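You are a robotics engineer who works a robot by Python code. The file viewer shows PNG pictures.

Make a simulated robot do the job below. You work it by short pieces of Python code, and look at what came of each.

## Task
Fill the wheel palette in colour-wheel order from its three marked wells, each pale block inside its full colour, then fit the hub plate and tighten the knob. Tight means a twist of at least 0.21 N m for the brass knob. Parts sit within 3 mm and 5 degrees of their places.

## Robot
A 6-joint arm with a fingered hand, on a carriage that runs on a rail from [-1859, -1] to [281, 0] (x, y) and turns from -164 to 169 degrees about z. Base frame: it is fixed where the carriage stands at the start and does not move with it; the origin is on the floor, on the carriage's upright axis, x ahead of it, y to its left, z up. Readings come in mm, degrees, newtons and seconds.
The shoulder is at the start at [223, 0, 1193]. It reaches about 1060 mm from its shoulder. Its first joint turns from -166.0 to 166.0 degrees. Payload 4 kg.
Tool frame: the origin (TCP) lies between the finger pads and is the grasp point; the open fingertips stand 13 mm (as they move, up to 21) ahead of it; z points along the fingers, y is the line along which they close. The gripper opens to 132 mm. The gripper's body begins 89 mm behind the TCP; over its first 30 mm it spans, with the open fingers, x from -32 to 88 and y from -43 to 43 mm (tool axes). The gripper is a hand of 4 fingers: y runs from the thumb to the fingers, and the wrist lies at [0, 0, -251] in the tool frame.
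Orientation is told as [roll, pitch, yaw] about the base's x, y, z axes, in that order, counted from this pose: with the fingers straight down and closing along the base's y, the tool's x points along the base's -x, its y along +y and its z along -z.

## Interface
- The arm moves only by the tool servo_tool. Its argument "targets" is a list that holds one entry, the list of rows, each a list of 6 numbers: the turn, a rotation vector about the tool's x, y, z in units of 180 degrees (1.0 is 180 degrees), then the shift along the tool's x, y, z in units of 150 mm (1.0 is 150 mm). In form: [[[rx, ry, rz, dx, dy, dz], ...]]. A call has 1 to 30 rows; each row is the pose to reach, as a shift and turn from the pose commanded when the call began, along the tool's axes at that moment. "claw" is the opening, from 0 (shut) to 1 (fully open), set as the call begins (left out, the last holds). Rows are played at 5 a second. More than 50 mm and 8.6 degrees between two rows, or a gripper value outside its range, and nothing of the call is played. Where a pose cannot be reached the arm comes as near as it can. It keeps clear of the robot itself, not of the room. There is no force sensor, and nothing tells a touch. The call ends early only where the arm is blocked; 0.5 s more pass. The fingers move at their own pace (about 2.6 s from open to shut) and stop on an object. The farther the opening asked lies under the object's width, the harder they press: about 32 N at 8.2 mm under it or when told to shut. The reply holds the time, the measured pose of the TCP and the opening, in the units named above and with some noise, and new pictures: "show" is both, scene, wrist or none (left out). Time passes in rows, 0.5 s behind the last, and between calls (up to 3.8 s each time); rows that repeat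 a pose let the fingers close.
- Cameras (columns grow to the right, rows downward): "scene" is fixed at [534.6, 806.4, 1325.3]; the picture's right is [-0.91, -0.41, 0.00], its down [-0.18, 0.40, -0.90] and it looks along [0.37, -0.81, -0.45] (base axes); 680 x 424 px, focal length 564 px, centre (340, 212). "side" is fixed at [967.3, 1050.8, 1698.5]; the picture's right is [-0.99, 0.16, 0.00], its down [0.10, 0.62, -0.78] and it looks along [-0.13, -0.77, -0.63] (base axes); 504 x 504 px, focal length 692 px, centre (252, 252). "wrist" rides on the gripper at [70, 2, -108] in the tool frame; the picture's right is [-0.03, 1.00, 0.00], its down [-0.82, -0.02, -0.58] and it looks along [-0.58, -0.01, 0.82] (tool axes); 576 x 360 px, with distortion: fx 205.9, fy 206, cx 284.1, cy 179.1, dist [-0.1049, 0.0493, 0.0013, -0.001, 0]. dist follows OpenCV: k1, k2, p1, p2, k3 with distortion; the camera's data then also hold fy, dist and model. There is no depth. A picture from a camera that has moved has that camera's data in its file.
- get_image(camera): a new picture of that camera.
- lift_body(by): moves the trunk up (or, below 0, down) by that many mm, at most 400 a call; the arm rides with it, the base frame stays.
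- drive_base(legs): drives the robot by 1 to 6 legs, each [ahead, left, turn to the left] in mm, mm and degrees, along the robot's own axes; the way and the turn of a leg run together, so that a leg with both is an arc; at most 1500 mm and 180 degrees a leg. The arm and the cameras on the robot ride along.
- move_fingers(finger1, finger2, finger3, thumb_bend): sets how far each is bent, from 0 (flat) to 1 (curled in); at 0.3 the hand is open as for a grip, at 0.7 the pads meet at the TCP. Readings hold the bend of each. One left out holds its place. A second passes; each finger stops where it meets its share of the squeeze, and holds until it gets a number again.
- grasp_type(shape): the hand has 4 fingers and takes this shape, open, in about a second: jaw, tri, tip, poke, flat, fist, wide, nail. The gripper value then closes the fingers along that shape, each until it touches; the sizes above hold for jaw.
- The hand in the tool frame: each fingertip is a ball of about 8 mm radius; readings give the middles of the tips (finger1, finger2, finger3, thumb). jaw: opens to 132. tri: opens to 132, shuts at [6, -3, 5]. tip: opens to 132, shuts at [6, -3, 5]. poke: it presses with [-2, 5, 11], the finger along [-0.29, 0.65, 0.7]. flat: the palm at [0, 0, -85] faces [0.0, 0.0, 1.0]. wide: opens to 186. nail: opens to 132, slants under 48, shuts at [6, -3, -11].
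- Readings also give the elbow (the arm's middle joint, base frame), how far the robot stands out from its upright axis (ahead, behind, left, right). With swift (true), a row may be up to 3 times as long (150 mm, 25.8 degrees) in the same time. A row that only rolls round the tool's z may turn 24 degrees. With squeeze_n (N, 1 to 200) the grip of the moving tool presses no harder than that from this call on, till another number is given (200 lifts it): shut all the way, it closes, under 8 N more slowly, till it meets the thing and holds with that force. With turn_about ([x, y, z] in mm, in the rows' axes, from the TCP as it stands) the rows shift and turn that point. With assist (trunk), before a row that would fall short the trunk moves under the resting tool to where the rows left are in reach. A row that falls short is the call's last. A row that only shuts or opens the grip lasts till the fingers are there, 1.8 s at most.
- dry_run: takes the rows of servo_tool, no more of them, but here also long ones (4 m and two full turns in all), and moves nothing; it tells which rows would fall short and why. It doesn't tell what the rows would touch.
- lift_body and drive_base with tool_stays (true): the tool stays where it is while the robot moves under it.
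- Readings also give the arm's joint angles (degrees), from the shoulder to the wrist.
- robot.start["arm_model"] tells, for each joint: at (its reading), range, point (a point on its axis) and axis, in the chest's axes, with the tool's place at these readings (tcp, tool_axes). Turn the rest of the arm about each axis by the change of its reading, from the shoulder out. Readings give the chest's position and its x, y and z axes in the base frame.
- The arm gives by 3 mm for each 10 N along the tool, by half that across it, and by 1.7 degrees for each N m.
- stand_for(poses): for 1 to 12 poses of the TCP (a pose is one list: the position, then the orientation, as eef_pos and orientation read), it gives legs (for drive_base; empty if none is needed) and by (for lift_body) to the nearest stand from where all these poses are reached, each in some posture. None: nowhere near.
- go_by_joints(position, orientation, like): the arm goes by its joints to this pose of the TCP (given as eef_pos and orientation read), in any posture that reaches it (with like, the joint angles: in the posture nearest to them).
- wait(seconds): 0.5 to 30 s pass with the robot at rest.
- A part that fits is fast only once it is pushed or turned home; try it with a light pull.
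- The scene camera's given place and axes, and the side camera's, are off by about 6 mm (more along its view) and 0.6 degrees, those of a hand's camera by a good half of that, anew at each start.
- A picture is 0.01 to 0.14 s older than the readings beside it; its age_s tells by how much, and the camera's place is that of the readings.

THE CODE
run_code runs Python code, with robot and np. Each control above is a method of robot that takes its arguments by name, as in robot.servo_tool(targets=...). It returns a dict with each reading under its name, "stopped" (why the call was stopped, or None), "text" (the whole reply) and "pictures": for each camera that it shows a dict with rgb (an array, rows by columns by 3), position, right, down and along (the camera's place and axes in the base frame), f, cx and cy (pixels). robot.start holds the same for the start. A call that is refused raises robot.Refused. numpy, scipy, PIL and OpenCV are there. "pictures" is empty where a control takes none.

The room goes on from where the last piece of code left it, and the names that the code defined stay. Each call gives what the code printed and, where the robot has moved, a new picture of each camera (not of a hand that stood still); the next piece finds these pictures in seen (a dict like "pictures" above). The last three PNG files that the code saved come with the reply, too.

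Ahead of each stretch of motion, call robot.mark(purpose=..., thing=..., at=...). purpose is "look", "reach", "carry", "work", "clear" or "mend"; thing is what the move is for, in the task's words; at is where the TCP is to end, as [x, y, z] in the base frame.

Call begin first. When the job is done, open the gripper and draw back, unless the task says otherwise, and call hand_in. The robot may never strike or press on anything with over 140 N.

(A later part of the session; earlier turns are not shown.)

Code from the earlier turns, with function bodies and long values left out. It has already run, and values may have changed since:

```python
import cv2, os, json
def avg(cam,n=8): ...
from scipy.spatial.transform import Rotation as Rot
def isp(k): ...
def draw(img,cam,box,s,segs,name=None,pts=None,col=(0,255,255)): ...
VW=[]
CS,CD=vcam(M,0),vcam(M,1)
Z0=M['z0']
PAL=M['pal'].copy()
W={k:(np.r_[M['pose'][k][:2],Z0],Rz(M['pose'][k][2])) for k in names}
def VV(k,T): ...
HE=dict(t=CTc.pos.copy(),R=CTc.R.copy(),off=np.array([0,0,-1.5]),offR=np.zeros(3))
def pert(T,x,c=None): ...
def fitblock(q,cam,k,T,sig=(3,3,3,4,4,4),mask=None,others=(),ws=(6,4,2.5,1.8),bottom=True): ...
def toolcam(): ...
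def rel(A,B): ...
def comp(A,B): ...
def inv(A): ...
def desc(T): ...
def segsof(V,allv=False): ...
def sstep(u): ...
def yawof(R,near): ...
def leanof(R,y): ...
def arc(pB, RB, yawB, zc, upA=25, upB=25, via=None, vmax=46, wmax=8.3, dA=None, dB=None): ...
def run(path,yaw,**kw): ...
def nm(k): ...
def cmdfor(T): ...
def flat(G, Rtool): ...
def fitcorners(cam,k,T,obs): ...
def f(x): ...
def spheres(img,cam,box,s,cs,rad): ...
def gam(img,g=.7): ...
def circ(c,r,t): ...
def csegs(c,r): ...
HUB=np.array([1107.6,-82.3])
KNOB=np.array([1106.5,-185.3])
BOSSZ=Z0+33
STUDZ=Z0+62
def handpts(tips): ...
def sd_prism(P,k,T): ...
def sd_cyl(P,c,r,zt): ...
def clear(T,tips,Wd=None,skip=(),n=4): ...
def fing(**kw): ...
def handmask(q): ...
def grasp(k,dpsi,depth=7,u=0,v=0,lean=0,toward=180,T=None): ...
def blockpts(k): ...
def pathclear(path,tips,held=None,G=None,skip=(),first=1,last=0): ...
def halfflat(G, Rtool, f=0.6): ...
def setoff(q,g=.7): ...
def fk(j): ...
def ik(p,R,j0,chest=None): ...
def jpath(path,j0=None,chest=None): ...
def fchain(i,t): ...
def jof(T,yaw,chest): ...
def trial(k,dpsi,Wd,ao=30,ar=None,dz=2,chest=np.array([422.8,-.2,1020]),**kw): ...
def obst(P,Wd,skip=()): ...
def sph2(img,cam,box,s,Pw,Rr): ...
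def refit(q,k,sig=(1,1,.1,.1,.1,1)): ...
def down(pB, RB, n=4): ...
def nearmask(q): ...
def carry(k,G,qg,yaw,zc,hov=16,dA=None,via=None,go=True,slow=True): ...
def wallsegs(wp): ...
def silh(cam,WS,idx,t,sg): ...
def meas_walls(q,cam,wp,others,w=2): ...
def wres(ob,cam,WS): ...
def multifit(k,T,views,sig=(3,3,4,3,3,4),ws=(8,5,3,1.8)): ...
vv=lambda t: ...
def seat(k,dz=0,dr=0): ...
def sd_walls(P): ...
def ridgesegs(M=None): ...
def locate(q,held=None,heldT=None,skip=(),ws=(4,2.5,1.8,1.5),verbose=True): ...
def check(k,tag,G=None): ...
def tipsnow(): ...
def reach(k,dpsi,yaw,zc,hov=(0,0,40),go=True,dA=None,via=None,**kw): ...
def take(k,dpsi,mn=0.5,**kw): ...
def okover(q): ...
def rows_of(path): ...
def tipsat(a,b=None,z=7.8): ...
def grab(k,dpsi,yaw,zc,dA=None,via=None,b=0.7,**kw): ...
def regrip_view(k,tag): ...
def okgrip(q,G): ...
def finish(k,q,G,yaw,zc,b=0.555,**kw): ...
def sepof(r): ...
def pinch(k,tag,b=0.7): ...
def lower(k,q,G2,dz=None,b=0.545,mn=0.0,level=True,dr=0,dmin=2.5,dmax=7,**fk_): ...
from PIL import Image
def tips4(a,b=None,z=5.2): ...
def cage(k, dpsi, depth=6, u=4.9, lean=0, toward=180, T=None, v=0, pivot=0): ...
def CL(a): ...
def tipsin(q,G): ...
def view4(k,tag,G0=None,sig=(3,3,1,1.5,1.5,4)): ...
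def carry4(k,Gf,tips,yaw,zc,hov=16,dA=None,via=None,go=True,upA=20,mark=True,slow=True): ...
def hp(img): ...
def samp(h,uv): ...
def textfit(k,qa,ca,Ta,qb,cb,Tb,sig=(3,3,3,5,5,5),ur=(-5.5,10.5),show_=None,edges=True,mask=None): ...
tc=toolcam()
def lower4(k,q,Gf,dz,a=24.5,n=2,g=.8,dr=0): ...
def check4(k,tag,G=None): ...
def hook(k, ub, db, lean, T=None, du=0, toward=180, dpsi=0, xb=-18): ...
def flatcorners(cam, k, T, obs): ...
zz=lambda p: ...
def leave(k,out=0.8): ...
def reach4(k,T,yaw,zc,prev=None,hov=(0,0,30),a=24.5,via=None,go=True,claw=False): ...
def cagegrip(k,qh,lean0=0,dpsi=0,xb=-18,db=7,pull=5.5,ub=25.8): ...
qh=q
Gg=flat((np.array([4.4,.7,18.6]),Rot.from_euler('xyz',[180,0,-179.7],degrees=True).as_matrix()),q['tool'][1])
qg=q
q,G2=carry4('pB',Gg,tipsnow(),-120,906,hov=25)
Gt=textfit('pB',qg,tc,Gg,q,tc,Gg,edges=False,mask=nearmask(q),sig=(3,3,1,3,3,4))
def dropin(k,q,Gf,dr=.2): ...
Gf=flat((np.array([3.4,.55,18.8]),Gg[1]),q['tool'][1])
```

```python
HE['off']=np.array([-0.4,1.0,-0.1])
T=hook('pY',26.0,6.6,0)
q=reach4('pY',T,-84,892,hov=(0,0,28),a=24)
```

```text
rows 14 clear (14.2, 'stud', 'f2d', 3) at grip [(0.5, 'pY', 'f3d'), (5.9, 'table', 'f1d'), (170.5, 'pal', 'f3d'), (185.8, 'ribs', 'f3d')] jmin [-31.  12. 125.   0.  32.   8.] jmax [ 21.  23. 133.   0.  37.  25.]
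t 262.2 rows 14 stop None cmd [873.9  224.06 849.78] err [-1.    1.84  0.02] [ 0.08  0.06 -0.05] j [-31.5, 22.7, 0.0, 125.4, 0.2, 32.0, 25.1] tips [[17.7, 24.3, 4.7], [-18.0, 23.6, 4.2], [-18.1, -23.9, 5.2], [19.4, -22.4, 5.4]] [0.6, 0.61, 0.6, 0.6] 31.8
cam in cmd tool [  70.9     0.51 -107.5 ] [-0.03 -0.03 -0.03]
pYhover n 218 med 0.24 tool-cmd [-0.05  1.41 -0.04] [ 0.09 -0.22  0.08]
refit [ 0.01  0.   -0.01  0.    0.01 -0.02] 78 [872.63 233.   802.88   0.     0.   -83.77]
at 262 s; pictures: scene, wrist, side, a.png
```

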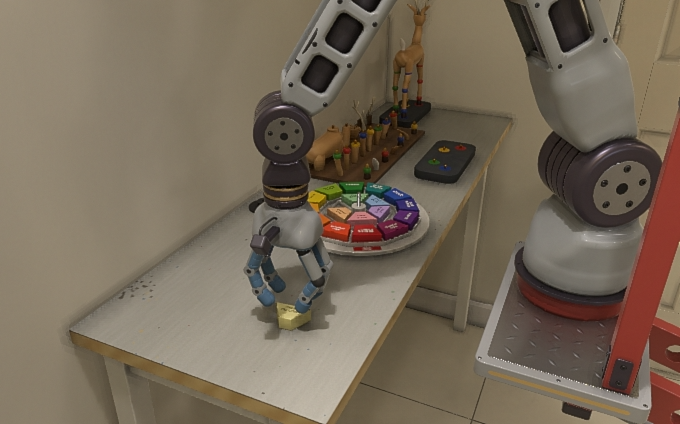

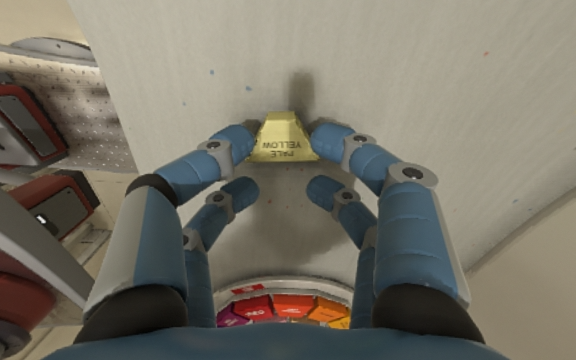

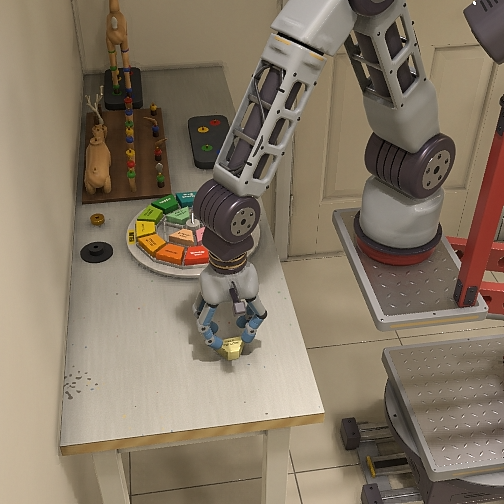

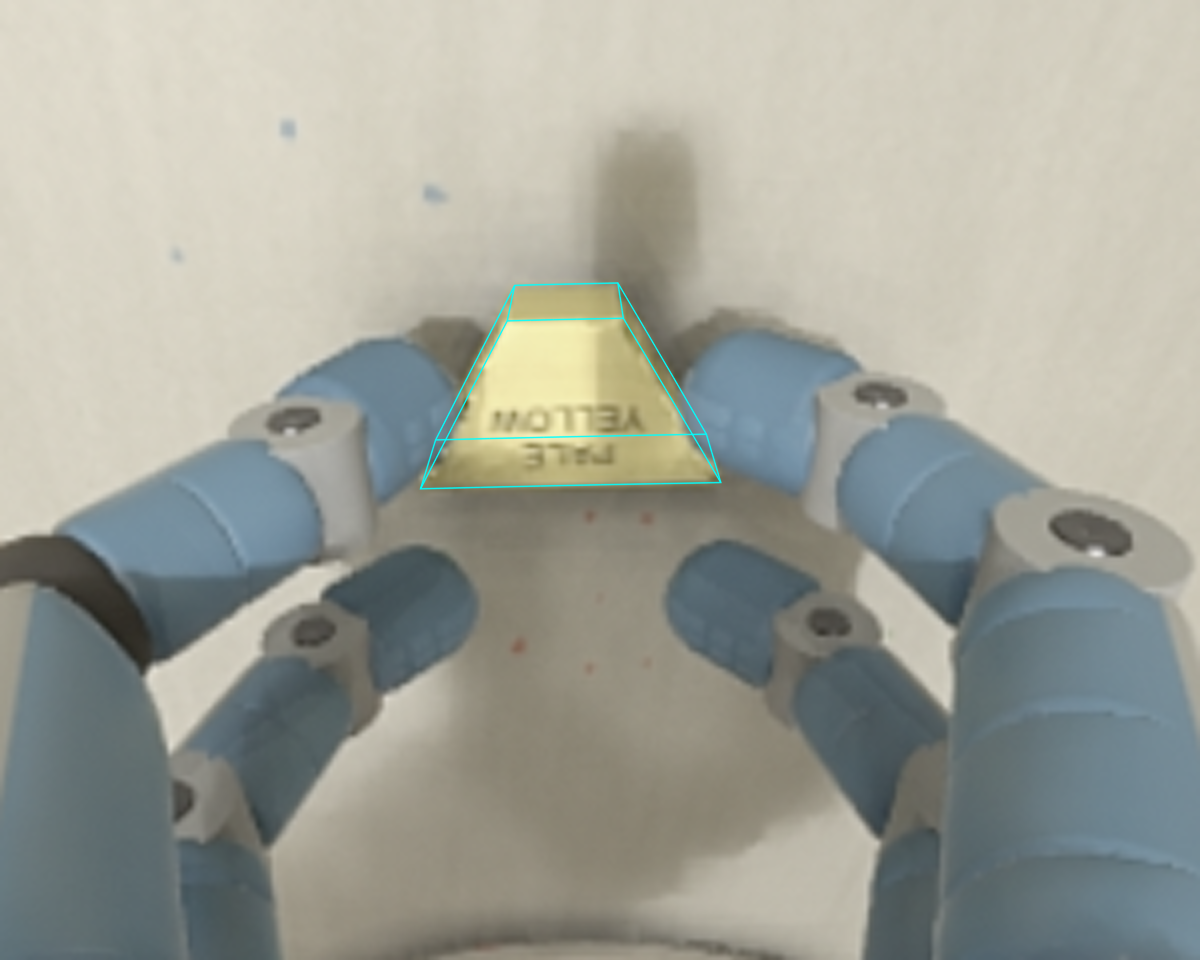

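```python
qh=q; setoff(q,.5); print(HE['off']); Wh=W['pY']
q,G,Gt=cagegrip('pY',qh,lean0=0,db=6.4,pull=4,ub=26.0)
```

```text
[-0.23  1.21 -0.07]
[(0.5, 'pY', 'f2d'), (5.9, 'table', 'thd'), (170.4, 'pal', 'f3d')] [(5.9, 'table', 'thd'), (174.4, 'pal', 'f3d'), (189.7, 'ribs', 'f3d')]
t 263.8 rows 7 stop None cmd [873.29 227.82 821.95] err [-0.79 -0.42 -0.35] [ 0.09 -0.04 -0.13] j [-31.9, 26.1, 0.0, 126.0, 0.3, 28.0, 25.5] tips [[17.7, 24.3, 4.7], [-18.0, 23.6, 4.2], [-18.1, -23.9, 5.2], [19.4, -22.4, 5.4]] [0.6, 0.61, 0.6, 0.6] 31.8
t 265.4 rows 2 stop None cmd [873.29 227.82 821.95] err [-0.89 -0.32 -0.35] [ 0.08  0.06 -0.03] j [-31.9, 26.1, 0.0, 126.0, 0.3, 28.0, 25.4] tips [[18.3, 17.9, 5.2], [-17.5, 8.8, 3.1], [-18.6, -7.2, 1.4], [17.8, -18.2, 5.6]] [0.64, 0.7, 0.71, 0.64] 17.0
cam in cmd tool [  70.35    1.24 -108.43] [-0.08  0.01  0.11]
pYgrip n 60 med 0.22 tool-cmd [-0.28  1.26 -0.38] [ 0.04 -0.21  0.06]
edges [-0.5  -0.   -0.06 -0.33 -0.91 -0.45] 74 0.23 [   4.85   -0.1    19.06  179.67    0.91 -179.55]
text [-0.45 -0.19  0.17 -1.22  0.39 -1.33] sd [0.21 0.04 0.31 0.81 0.66 0.49] ncc 0.839
[   5.16   -0.54   18.83  178.77   -0.37 -178.66]
[[-13.66  17.83  13.92]
 [ 22.33   9.52  16.08]
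 [ 23.79  -6.48  17.45]
 [-12.31 -18.23  12.76]]
at 265 s; pictures: scene, wrist, side, b.png
```

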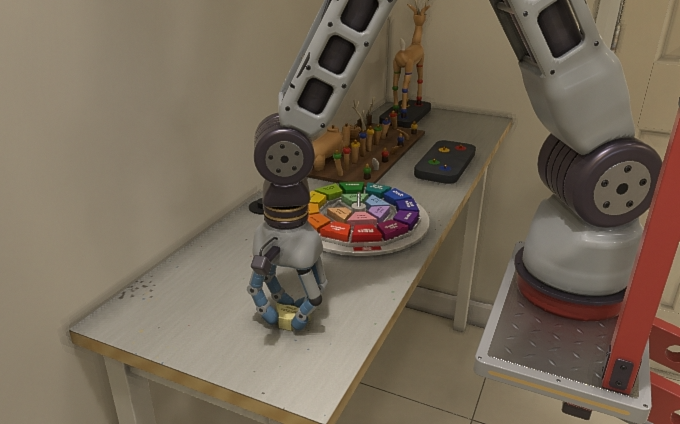

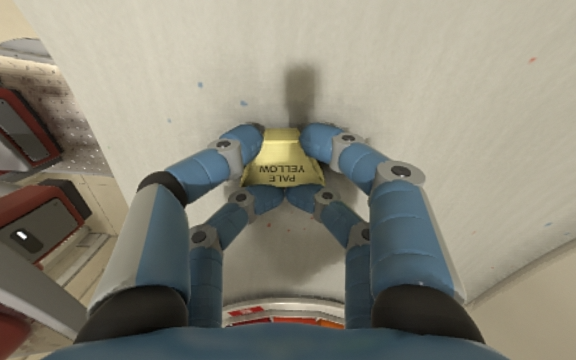

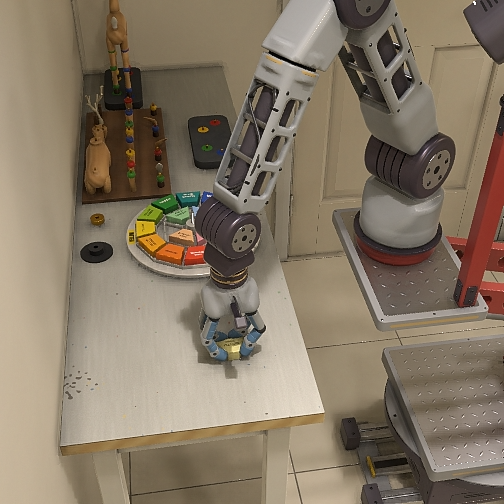

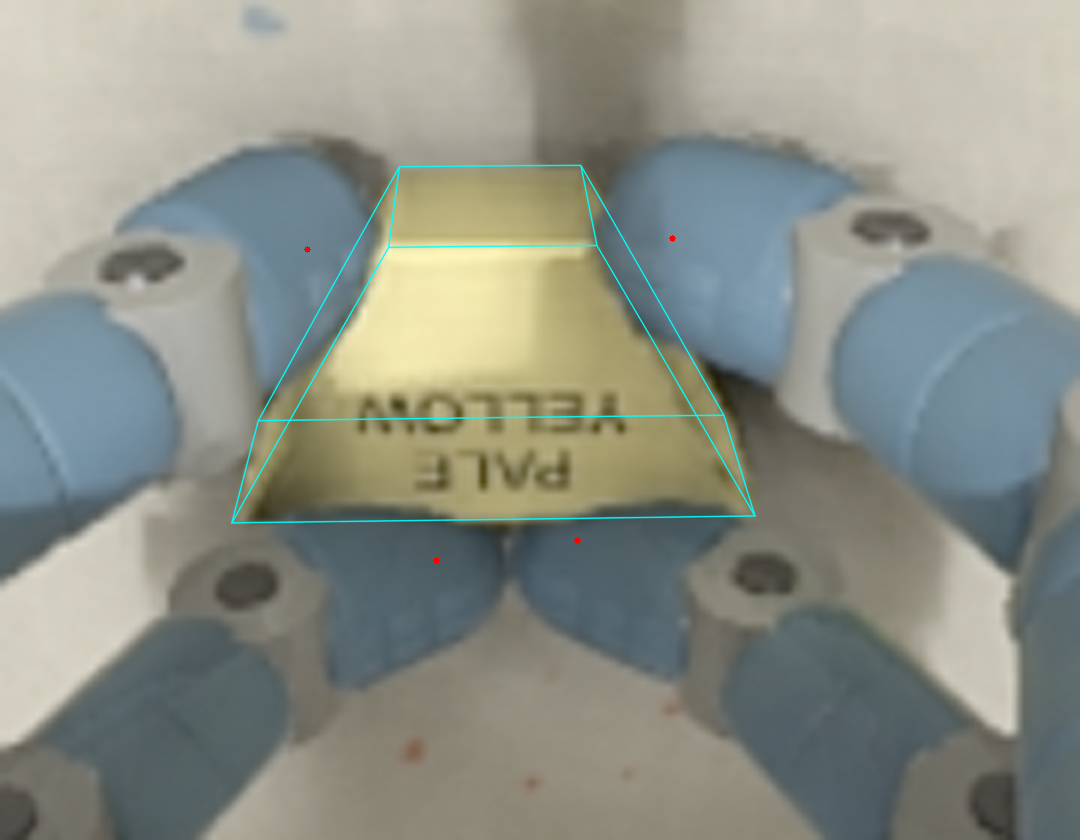

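```python
Gg=flat((np.array([4.9,-.1,18.9]),Rot.from_euler('xyz',[180,0,-179.3],degrees=True).as_matrix()),q['tool'][1]); qg=q
HE['off']=np.array([-0.5,-0.1,-0.5]); Gc=(Gg[0]-[.8,0,0],Gg[1])
path=carry4('pY',Gc,tipsnow(),0,886,hov=25,via=(955,40),go=False)
q,G2=carry4('pY',Gc,tipsnow(),0,886,hov=25,via=(955,40))
Gt=textfit('pY',qg,tc,Gg,q,tc,Gg,edges=False,mask=nearmask(q),sig=(3,3,.4,1.5,1.5,4)); print(desc(Gt)); print(desc(rel(seat('pY',25),comp(q['tool'],Gt))))
```

```text
rows 16 clear (8.0, 'pG', 'held', 15) jmin [ -32.   18.  120.    0.   28. -104.] jmax [ 14.  26. 126.   0.  39.  25.]
rows 16 clear (8.0, 'pG', 'held', 15) jmin [ -32.   18.  120.    0.   28. -104.] jmax [ 14.  26. 126.   0.  39.  25.]
t 269.1 rows 16 stop None cmd [ 951.17 -109.29  859.28] err [-0.47  1.49 -0.98] [ 0.04 -0.29 -0.08] j [13.5, 24.2, 0.0, 120.7, 0.0, 35.1, -104.2] tips [[17.8, 17.7, 4.5], [-17.8, 6.6, 2.5], [-18.1, -4.6, 0.5], [16.7, -16.4, 4.7]] [0.65, 0.71, 0.72, 0.64] 17.0
cam in cmd tool [  70.6     2.04 -107.59] [ 0.05 -0.31  0.08]
slip [ 0.89  0.8  -0.76  0.79  2.25 -1.29] 96 0.23
pYover n 712 med 0.15 tool-cmd [ 0.44  0.02 -0.79] [ 0.11 -0.16 -0.05]
block vs hover [ 1.2   1.2  -1.04  0.88  2.25 -1.42]
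tips in block
 [[-15.13  16.48  14.37]
 [ 20.73   6.65  17.88]
 [ 21.34  -4.5   20.05]
 [-12.84 -17.56  14.68]]
text [ 0.98 -0.04 -0.21  0.28  0.04  0.33] sd [0.18 0.04 0.25 0.75 0.86 0.45] ncc 0.927
[   3.93   -0.09   19.1  -179.78   -0.01 -179.63]
[ 1.1   0.2  -0.5   0.39  0.03  0.18]
at 269 s; pictures: scene, wrist, side, a.png, b.png
```

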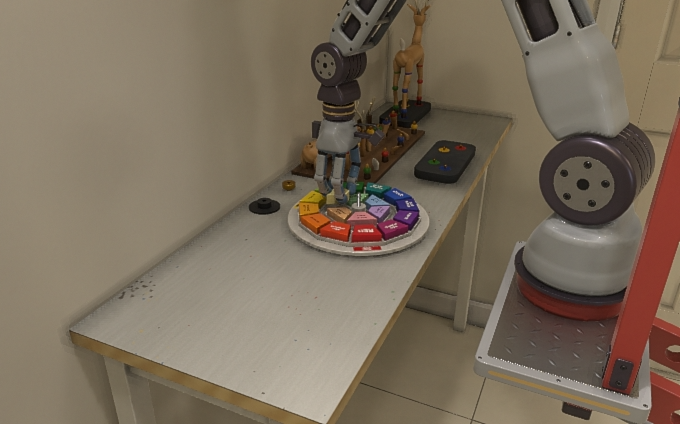

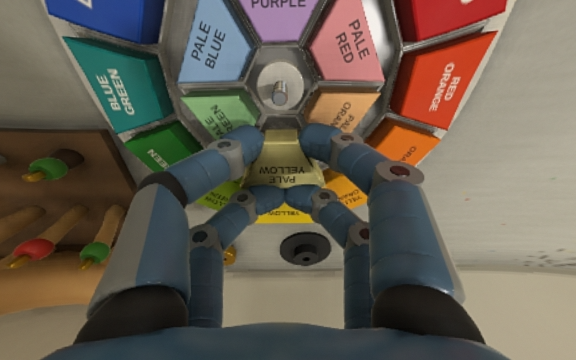

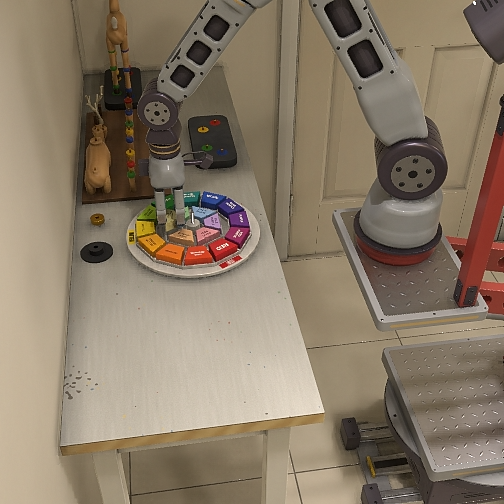

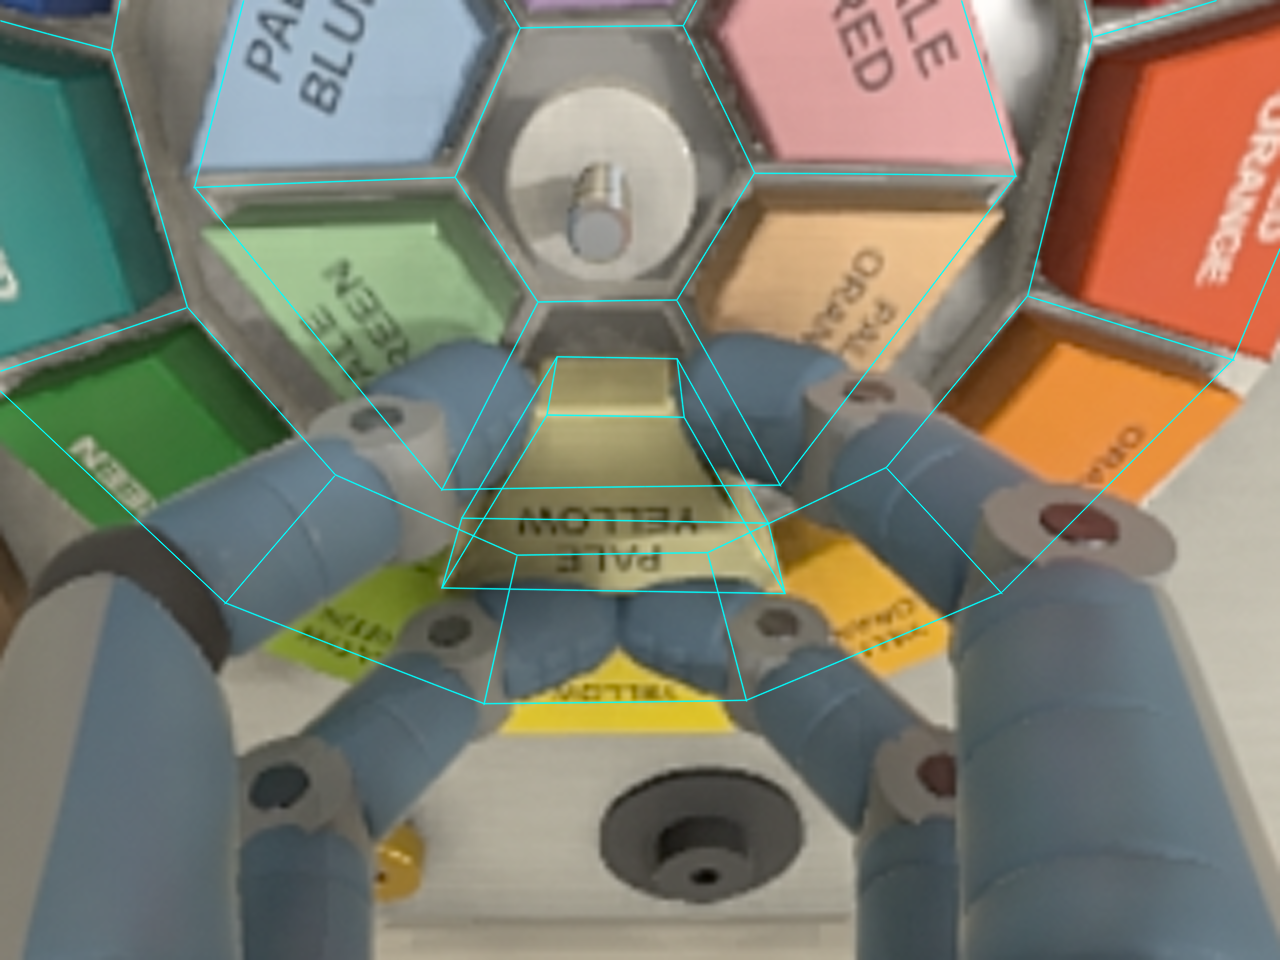

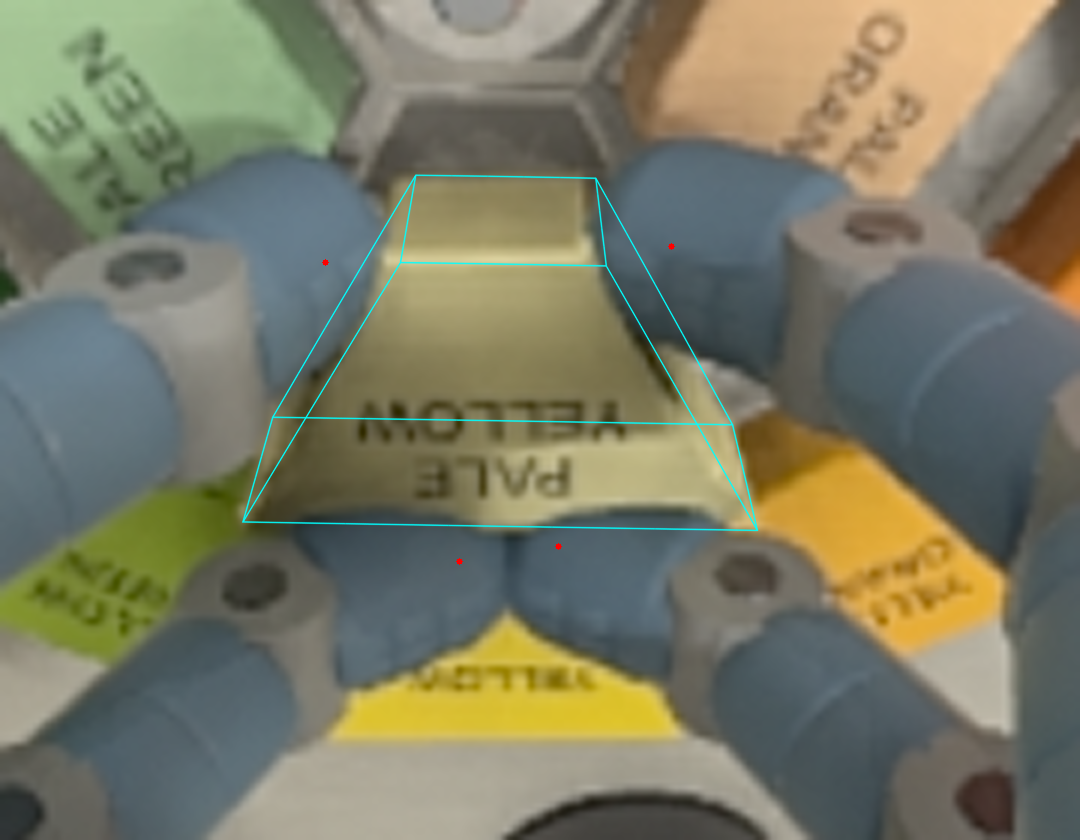

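```python
Gf=flat((np.array([3.9,-.15,19.0]),Gg[1]),q['tool'][1]); print(desc(Gf)); qYover=q
x=dropin('pY',q,Gf)
```

```text
[   3.9    -0.18   19.    179.83    0.02 -179.3 ]
14.0 (-0.2, 'pG', 'thd') (0.7, 'pG', 'thd')
at release [(0.7, 'pG', 'thd'), (0.7, 'pO', 'f1d'), (10.9, 'boss', 'f1d'), (11.6, 'Y', 'f2d')] open [(-0.2, 'pG', 'thd'), (-0.0, 'pO', 'f1d'), (6.7, 'YG', 'f3d'), (7.2, 'YO', 'f2d')]
t 270.5 rows 4 stop None cmd [ 950.52 -109.35  848.59] err [-0.32  1.15 -0.09] [ 0.23  0.03 -0.08] j [13.7, 25.3, 0.0, 121.0, 0.6, 34.0, -104.9] tips [[17.8, 17.7, 4.5], [-17.8, 6.6, 2.5], [-18.1, -4.6, 0.5], [16.7, -16.4, 4.7]] [0.65, 0.71, 0.72, 0.64] 16.9
t 272.0 rows 1 stop None cmd [ 950.52 -109.35  848.59] err [-0.32  1.15  0.01] [ 0.23  0.03 -0.08] j [13.7, 25.3, 0.0, 121.0, 0.6, 34.0, -104.9] tips [[18.7, 24.1, 5.2], [-18.3, 23.1, 4.7], [-17.7, -23.0, 4.8], [18.6, -24.0, 6.2]] [0.6, 0.61, 0.61, 0.6] 32.5
cam in cmd tool [  72.93    2.04 -108.79] [-0.18 -0.    0.05]
pYfree n 752 med 0.16 tool-cmd [-0.32  0.95 -0.53] [ 0.42  0.02 -0.06]
pY off seat [-0.06  0.    0.    0.1  -0.01 -0.49] n 70 med 0.12
at 272 s; pictures: scene, wrist, side, a.png, b.png
```

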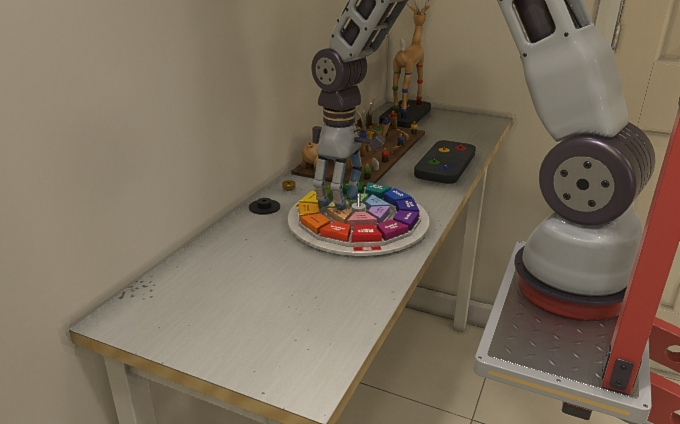

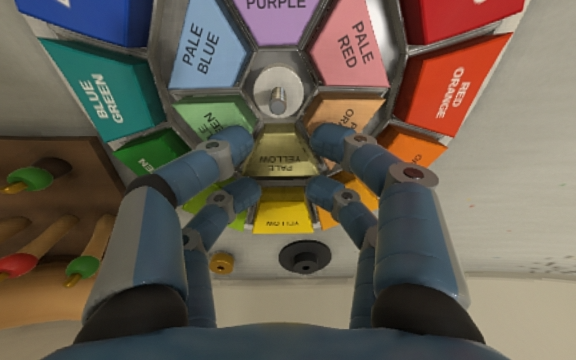

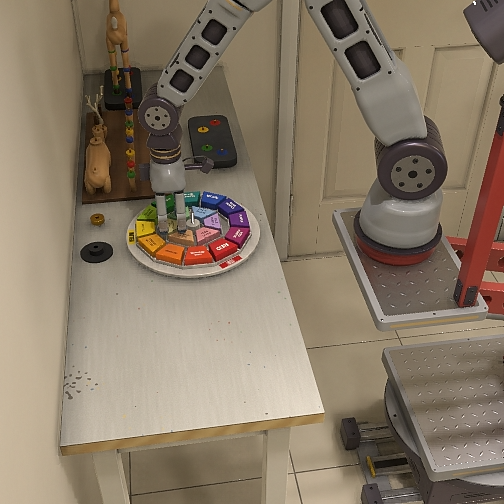

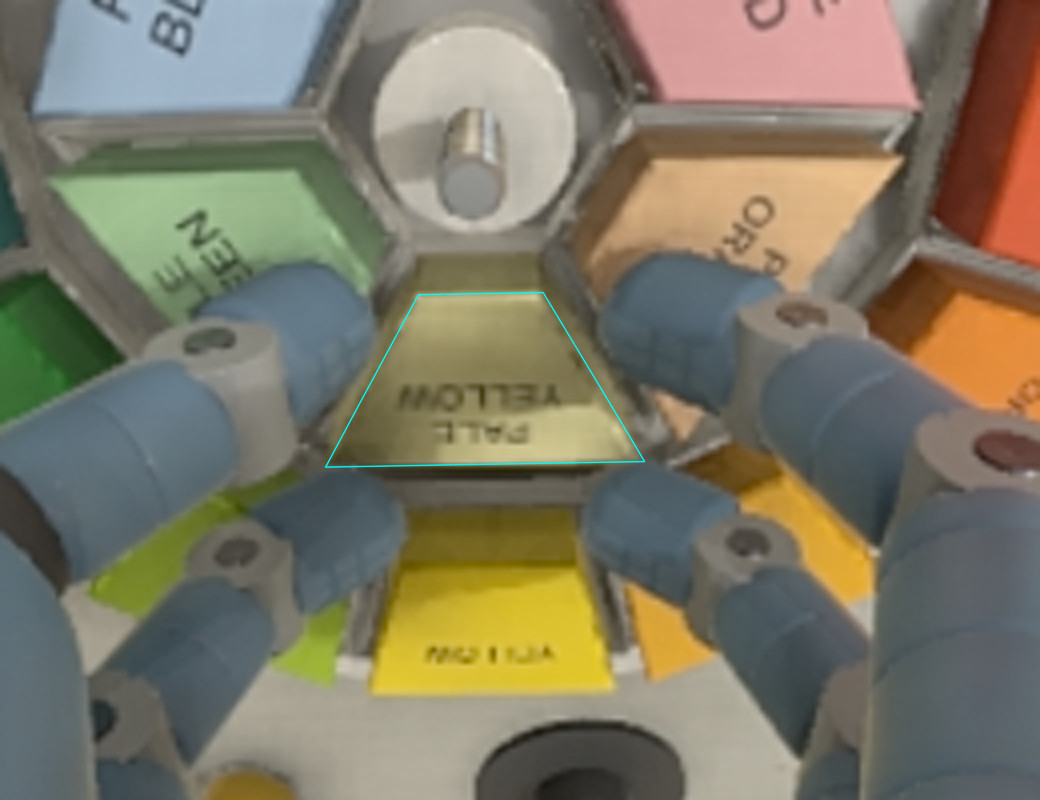

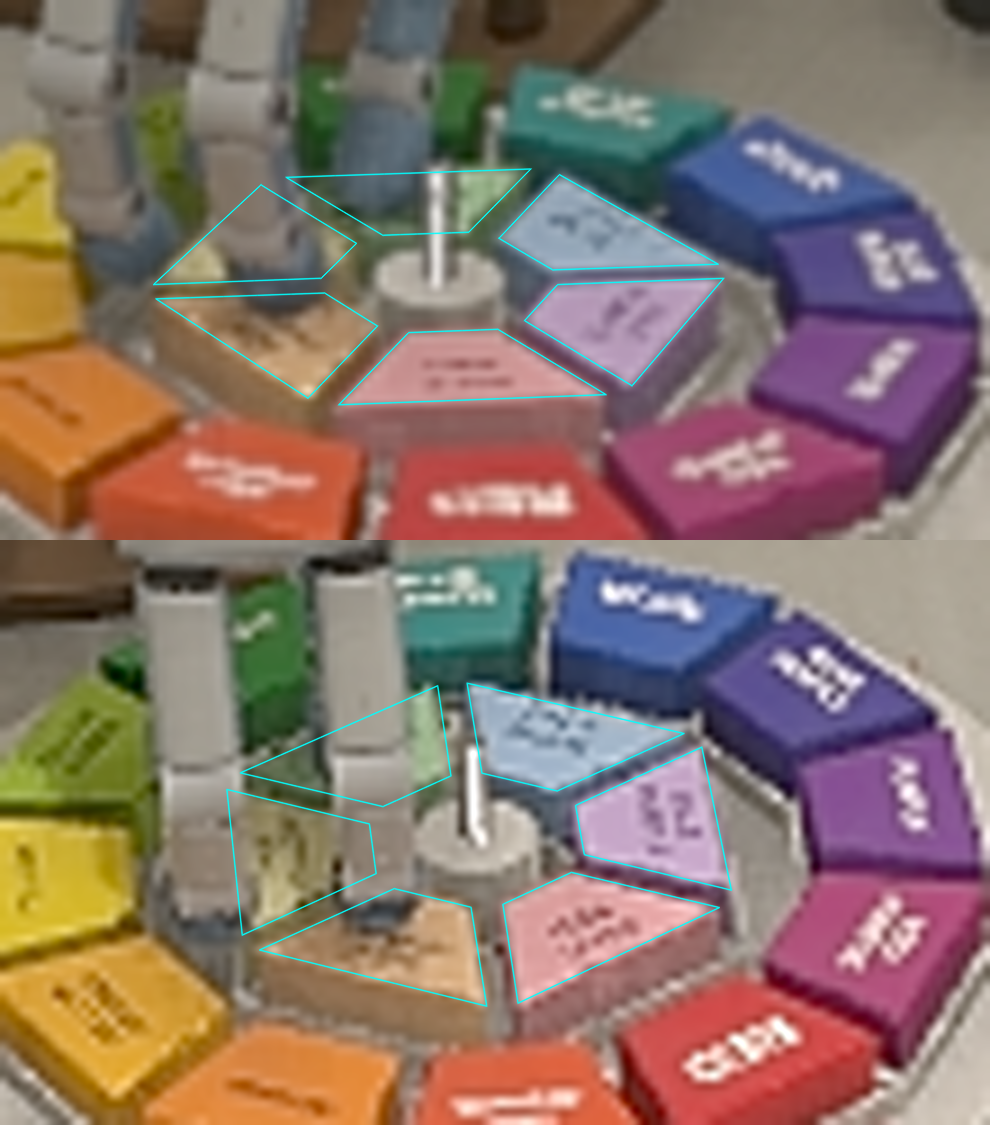

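```python
print(HUB,KNOB,BOSSZ-Z0,STUDZ-Z0)
def views_of(P,minr=0):
    out=[]
    for q in VW:
        if 'loc' not in q or q.get('nobs',0)<150: continue
        c=q['loc']; Y=(P-c.pos)@c.R
        if Y[2]<20 or np.abs(Y[:2]/Y[2]).max()>1.6: continue
        uv=c.proj(P[None])[0] if c.proj(P[None]).ndim==2 else c.proj(P)
        if not(8<uv[0]<568 and 8<uv[1]<315): continue
        if q['mask'][int(uv[1]),int(uv[0])]: continue
        out.append((np.linalg.norm(P-c.pos),q,uv))
    return sorted(out,key=lambda a:a[0])
def virt(q,P,half,n=360):
    # a pinhole view looking straight at P, cut out of a wrist picture
    c=q['loc']; d=P-c.pos; D=np.linalg.norm(d); d/=D; r_=np.cross(d,[0,0,1.]); r_/=np.linalg.norm(r_); dn=np.cross(d,r_)
    g=(np.arange(n)-(n-1)/2)/n*2*half; X=P+g[None,:,None]*r_+g[:,None,None]*dn; uv=c.proj(X.reshape(-1,3)).reshape(n,n,2).astype(np.float32)
    im=cv2.remap(gam(q['img'],.6),uv[...,0],uv[...,1],cv2.INTER_CUBIC)
    def pr(Q):
        V=Q-c.pos; V=V/(V@d)[:,None]*D; return np.c_[V@r_,V@dn]/(2*half)*n+(n-1)/2
    return im,pr
def sheet(P,half,circs,name,nv=8,n=360):
    vs=views_of(P)[:nv]; T=[]
    for D,q,uv in vs:
        im,pr=virt(q,P,half,n); t=np.linspace(0,2*np.pi,25)
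        for cc,rr in circs:
            for p in pr(np.c_[cc[0]+rr*np.cos(t),cc[1]+rr*np.sin(t),np.full(len(t),cc[2])]): cv2.circle(im,(int(round(p[0]*16)),int(round(p[1]*16))),14,(0,255,255),-1,cv2.LINE_AA,4)
        cv2.putText(im,f"{q['tag']} {D:.0f}",(4,14),0,.5,(255,0,0),1); T.append(im)
    while len(T)%4: T.append(np.zeros_like(T[0]))
    Image.fromarray(np.vstack([np.hstack(T[i:i+4]) for i in range(0,len(T),4)])).save(name); return vs
vh=sheet(np.r_[HUB[:2],Z0+8],42,[],'a.png',12)
vk=sheet(np.r_[KNOB[:2],Z0+8],26,[],'b.png',12)
vs_=sheet(np.r_[PAL[:2],Z0+45],26,[],'c.png',12)
```

```text
[1107.6  -82.3] [1106.5 -185.3] 33.0 62.0
at 272 s; pictures: a.png, b.png, c.png
```

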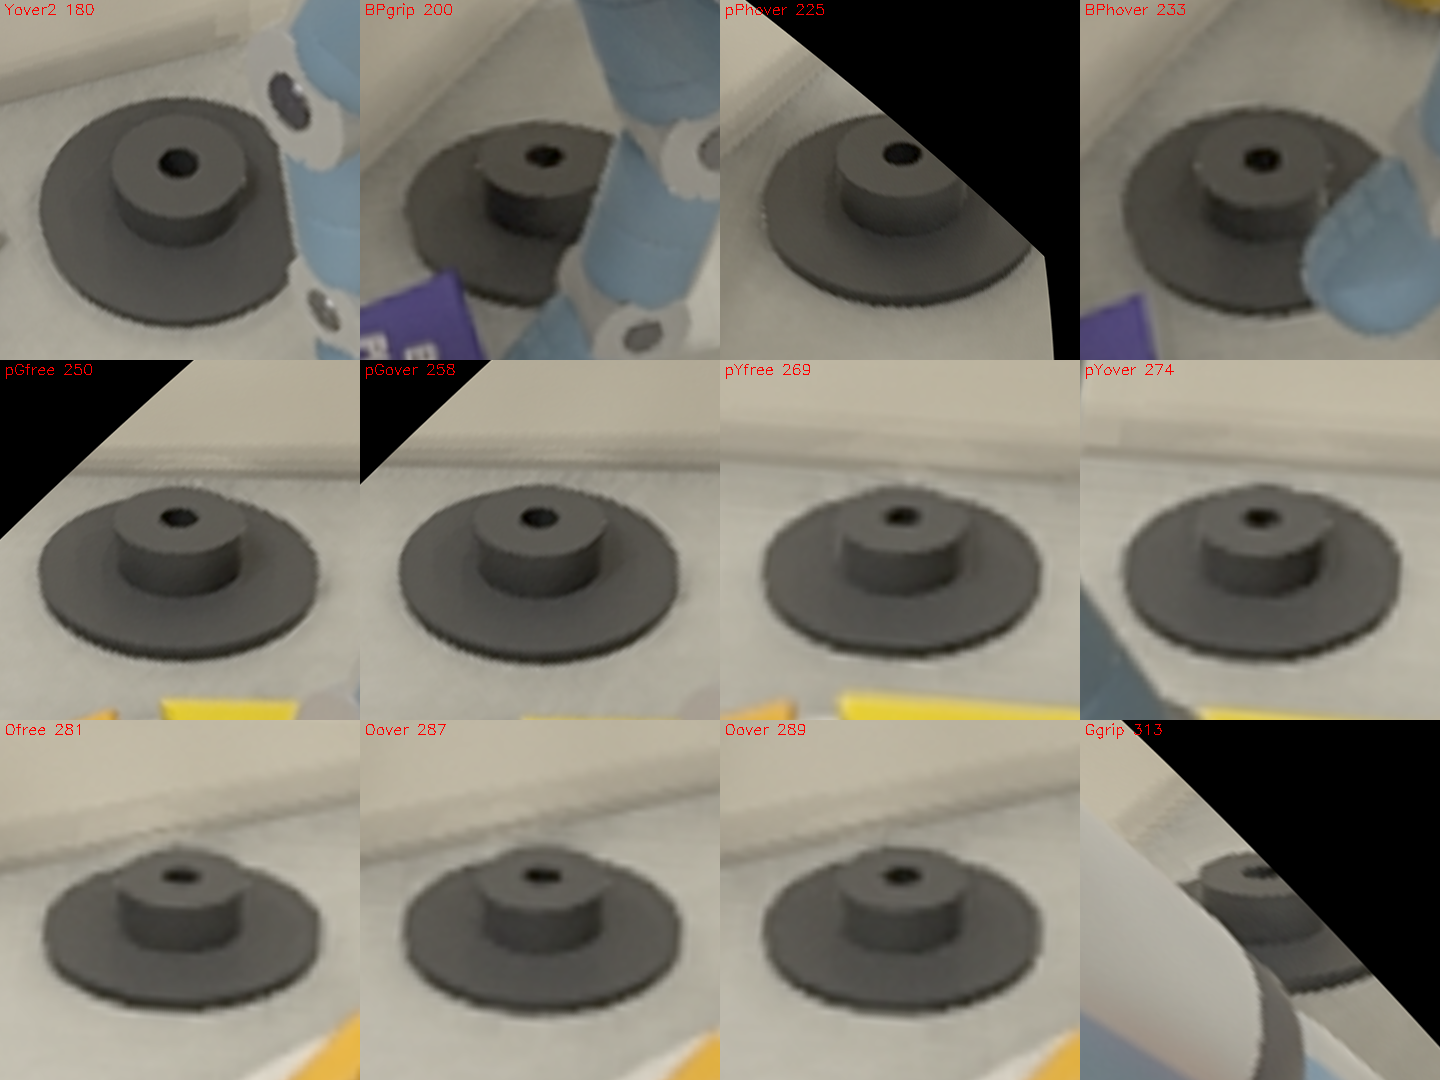

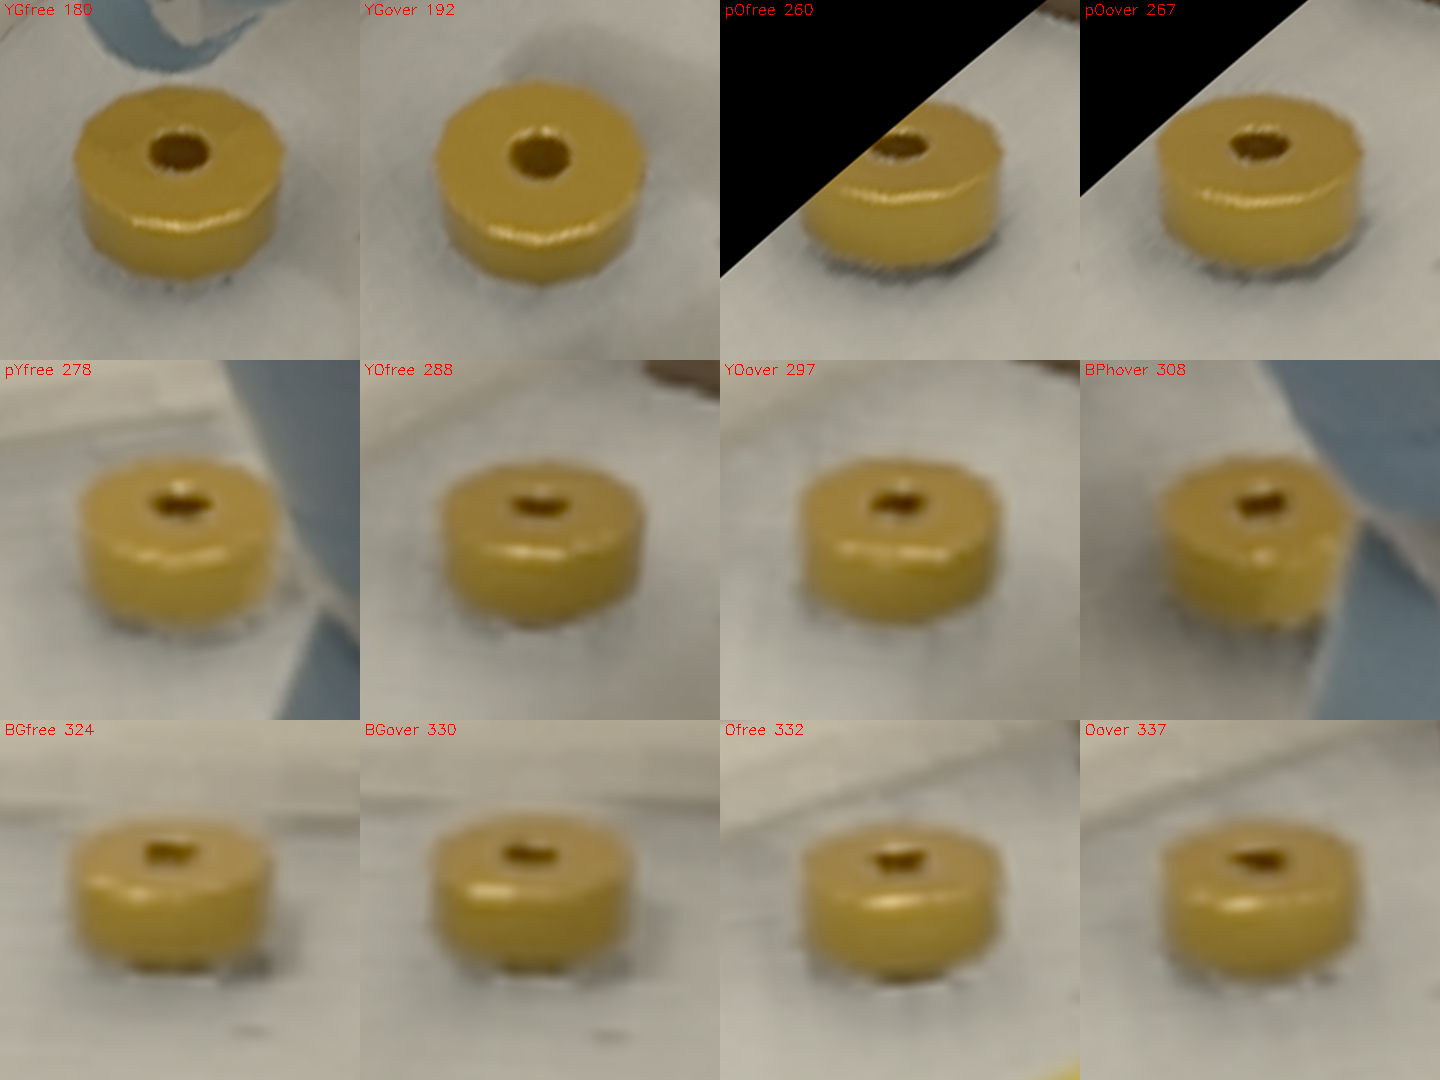

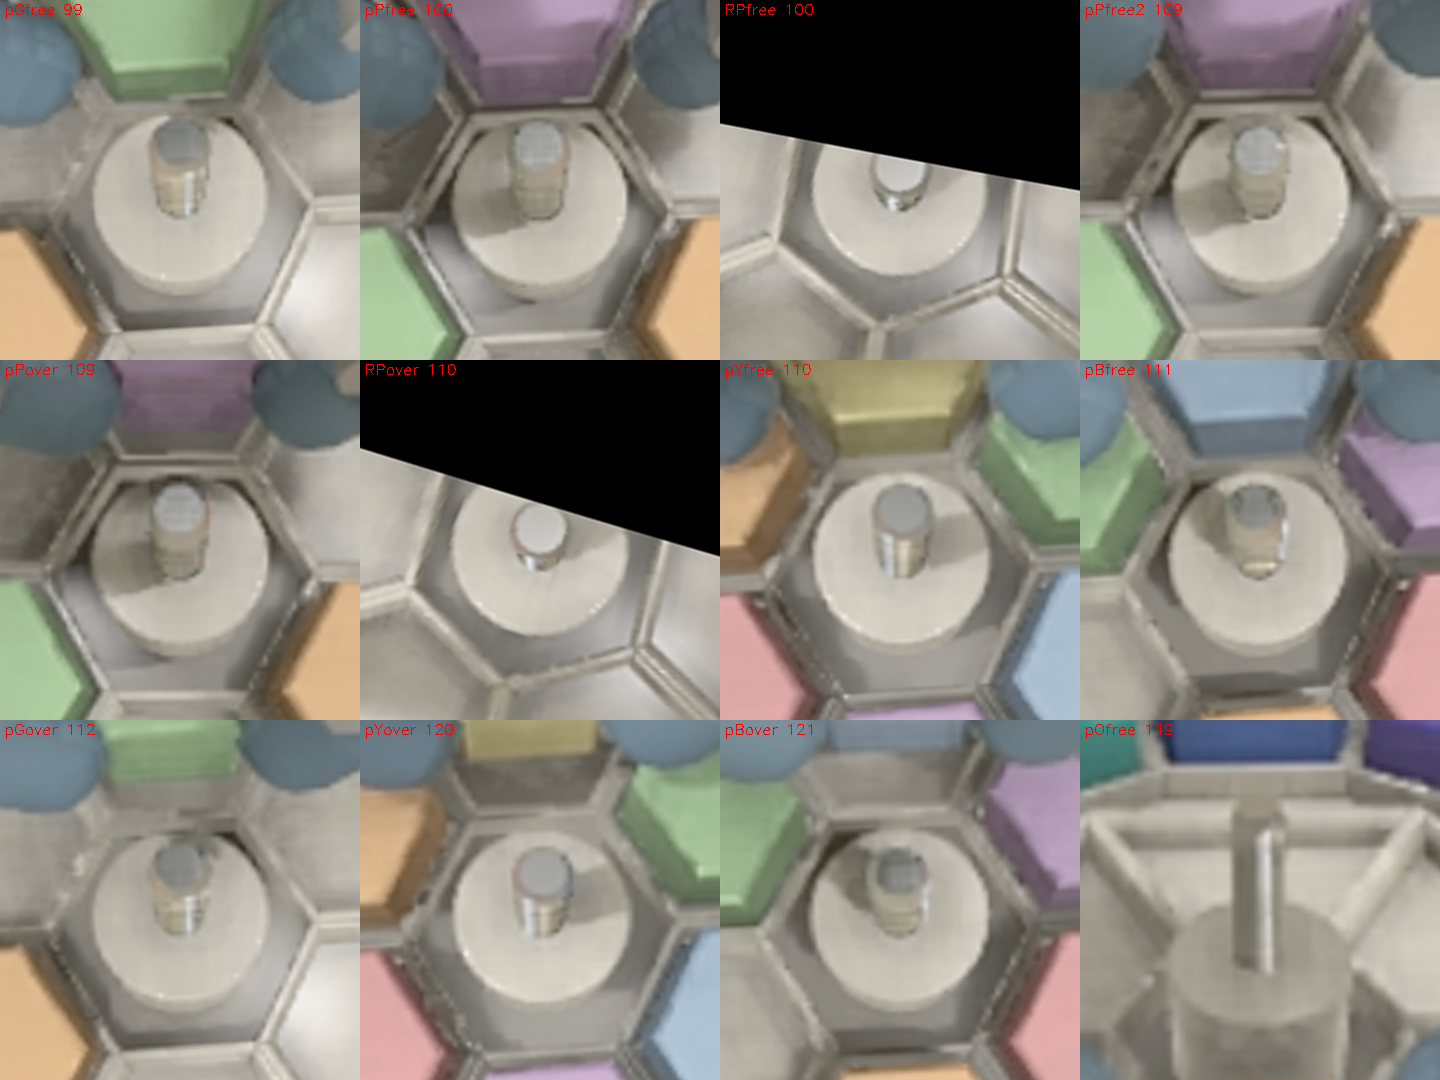

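```python
def sheet2(P,half,circs,name,tags,n=480,cols=3):
    vs=[v for v in views_of(P) if v[1]['tag'] in tags]; T=[]; seen_=set()
    for D,q,uv in vs:
        if q['tag'] in seen_: continue
        seen_.add(q['tag']); im,pr=virt(q,P,half,n); t=np.linspace(0,2*np.pi,37)
        for cc,rr in circs:
            for p in pr(circ(cc,rr,t)): cv2.circle(im,(int(round(p[0]*16)),int(round(p[1]*16))),16,(0,255,255),-1,cv2.LINE_AA,4)
        cv2.putText(im,f"{q['tag']} {D:.0f}",(4,14),0,.5,(255,0,0),1); T.append(im)
    while len(T)%cols: T.append(np.zeros_like(T[0]))
    Image.fromarray(np.vstack([np.hstack(T[i:i+cols]) for i in range(0,len(T),cols)])).save(name)
C=lambda c,z:np.r_[c[:2],Z0+z]
sheet2(C(HUB,8),38,[(C(HUB,2.5),32.5),(C(HUB,14.5),15),(C(HUB,14.5),4.5)],'a.png',['Yover2','pPhover','BPhover','pGfree','pYover','Ofree'])
sheet2(C(KNOB,8),20,[(C(KNOB,0),14.7),(C(KNOB,14),14.7),(C(KNOB,14),4.4)],'b.png',['YGfree','YGover','pOover','pYfree','YOfree','BGfree'])
sheet2(C(PAL,48),22,[(C(PAL,33),14),(C(PAL,33),4),(C(PAL,62),3)],'c.png',['pGfree','pPfree','RPover','pYover','pOfree','pRfree'])
```

```text
at 272 s; pictures: a.png, b.png, c.png
```

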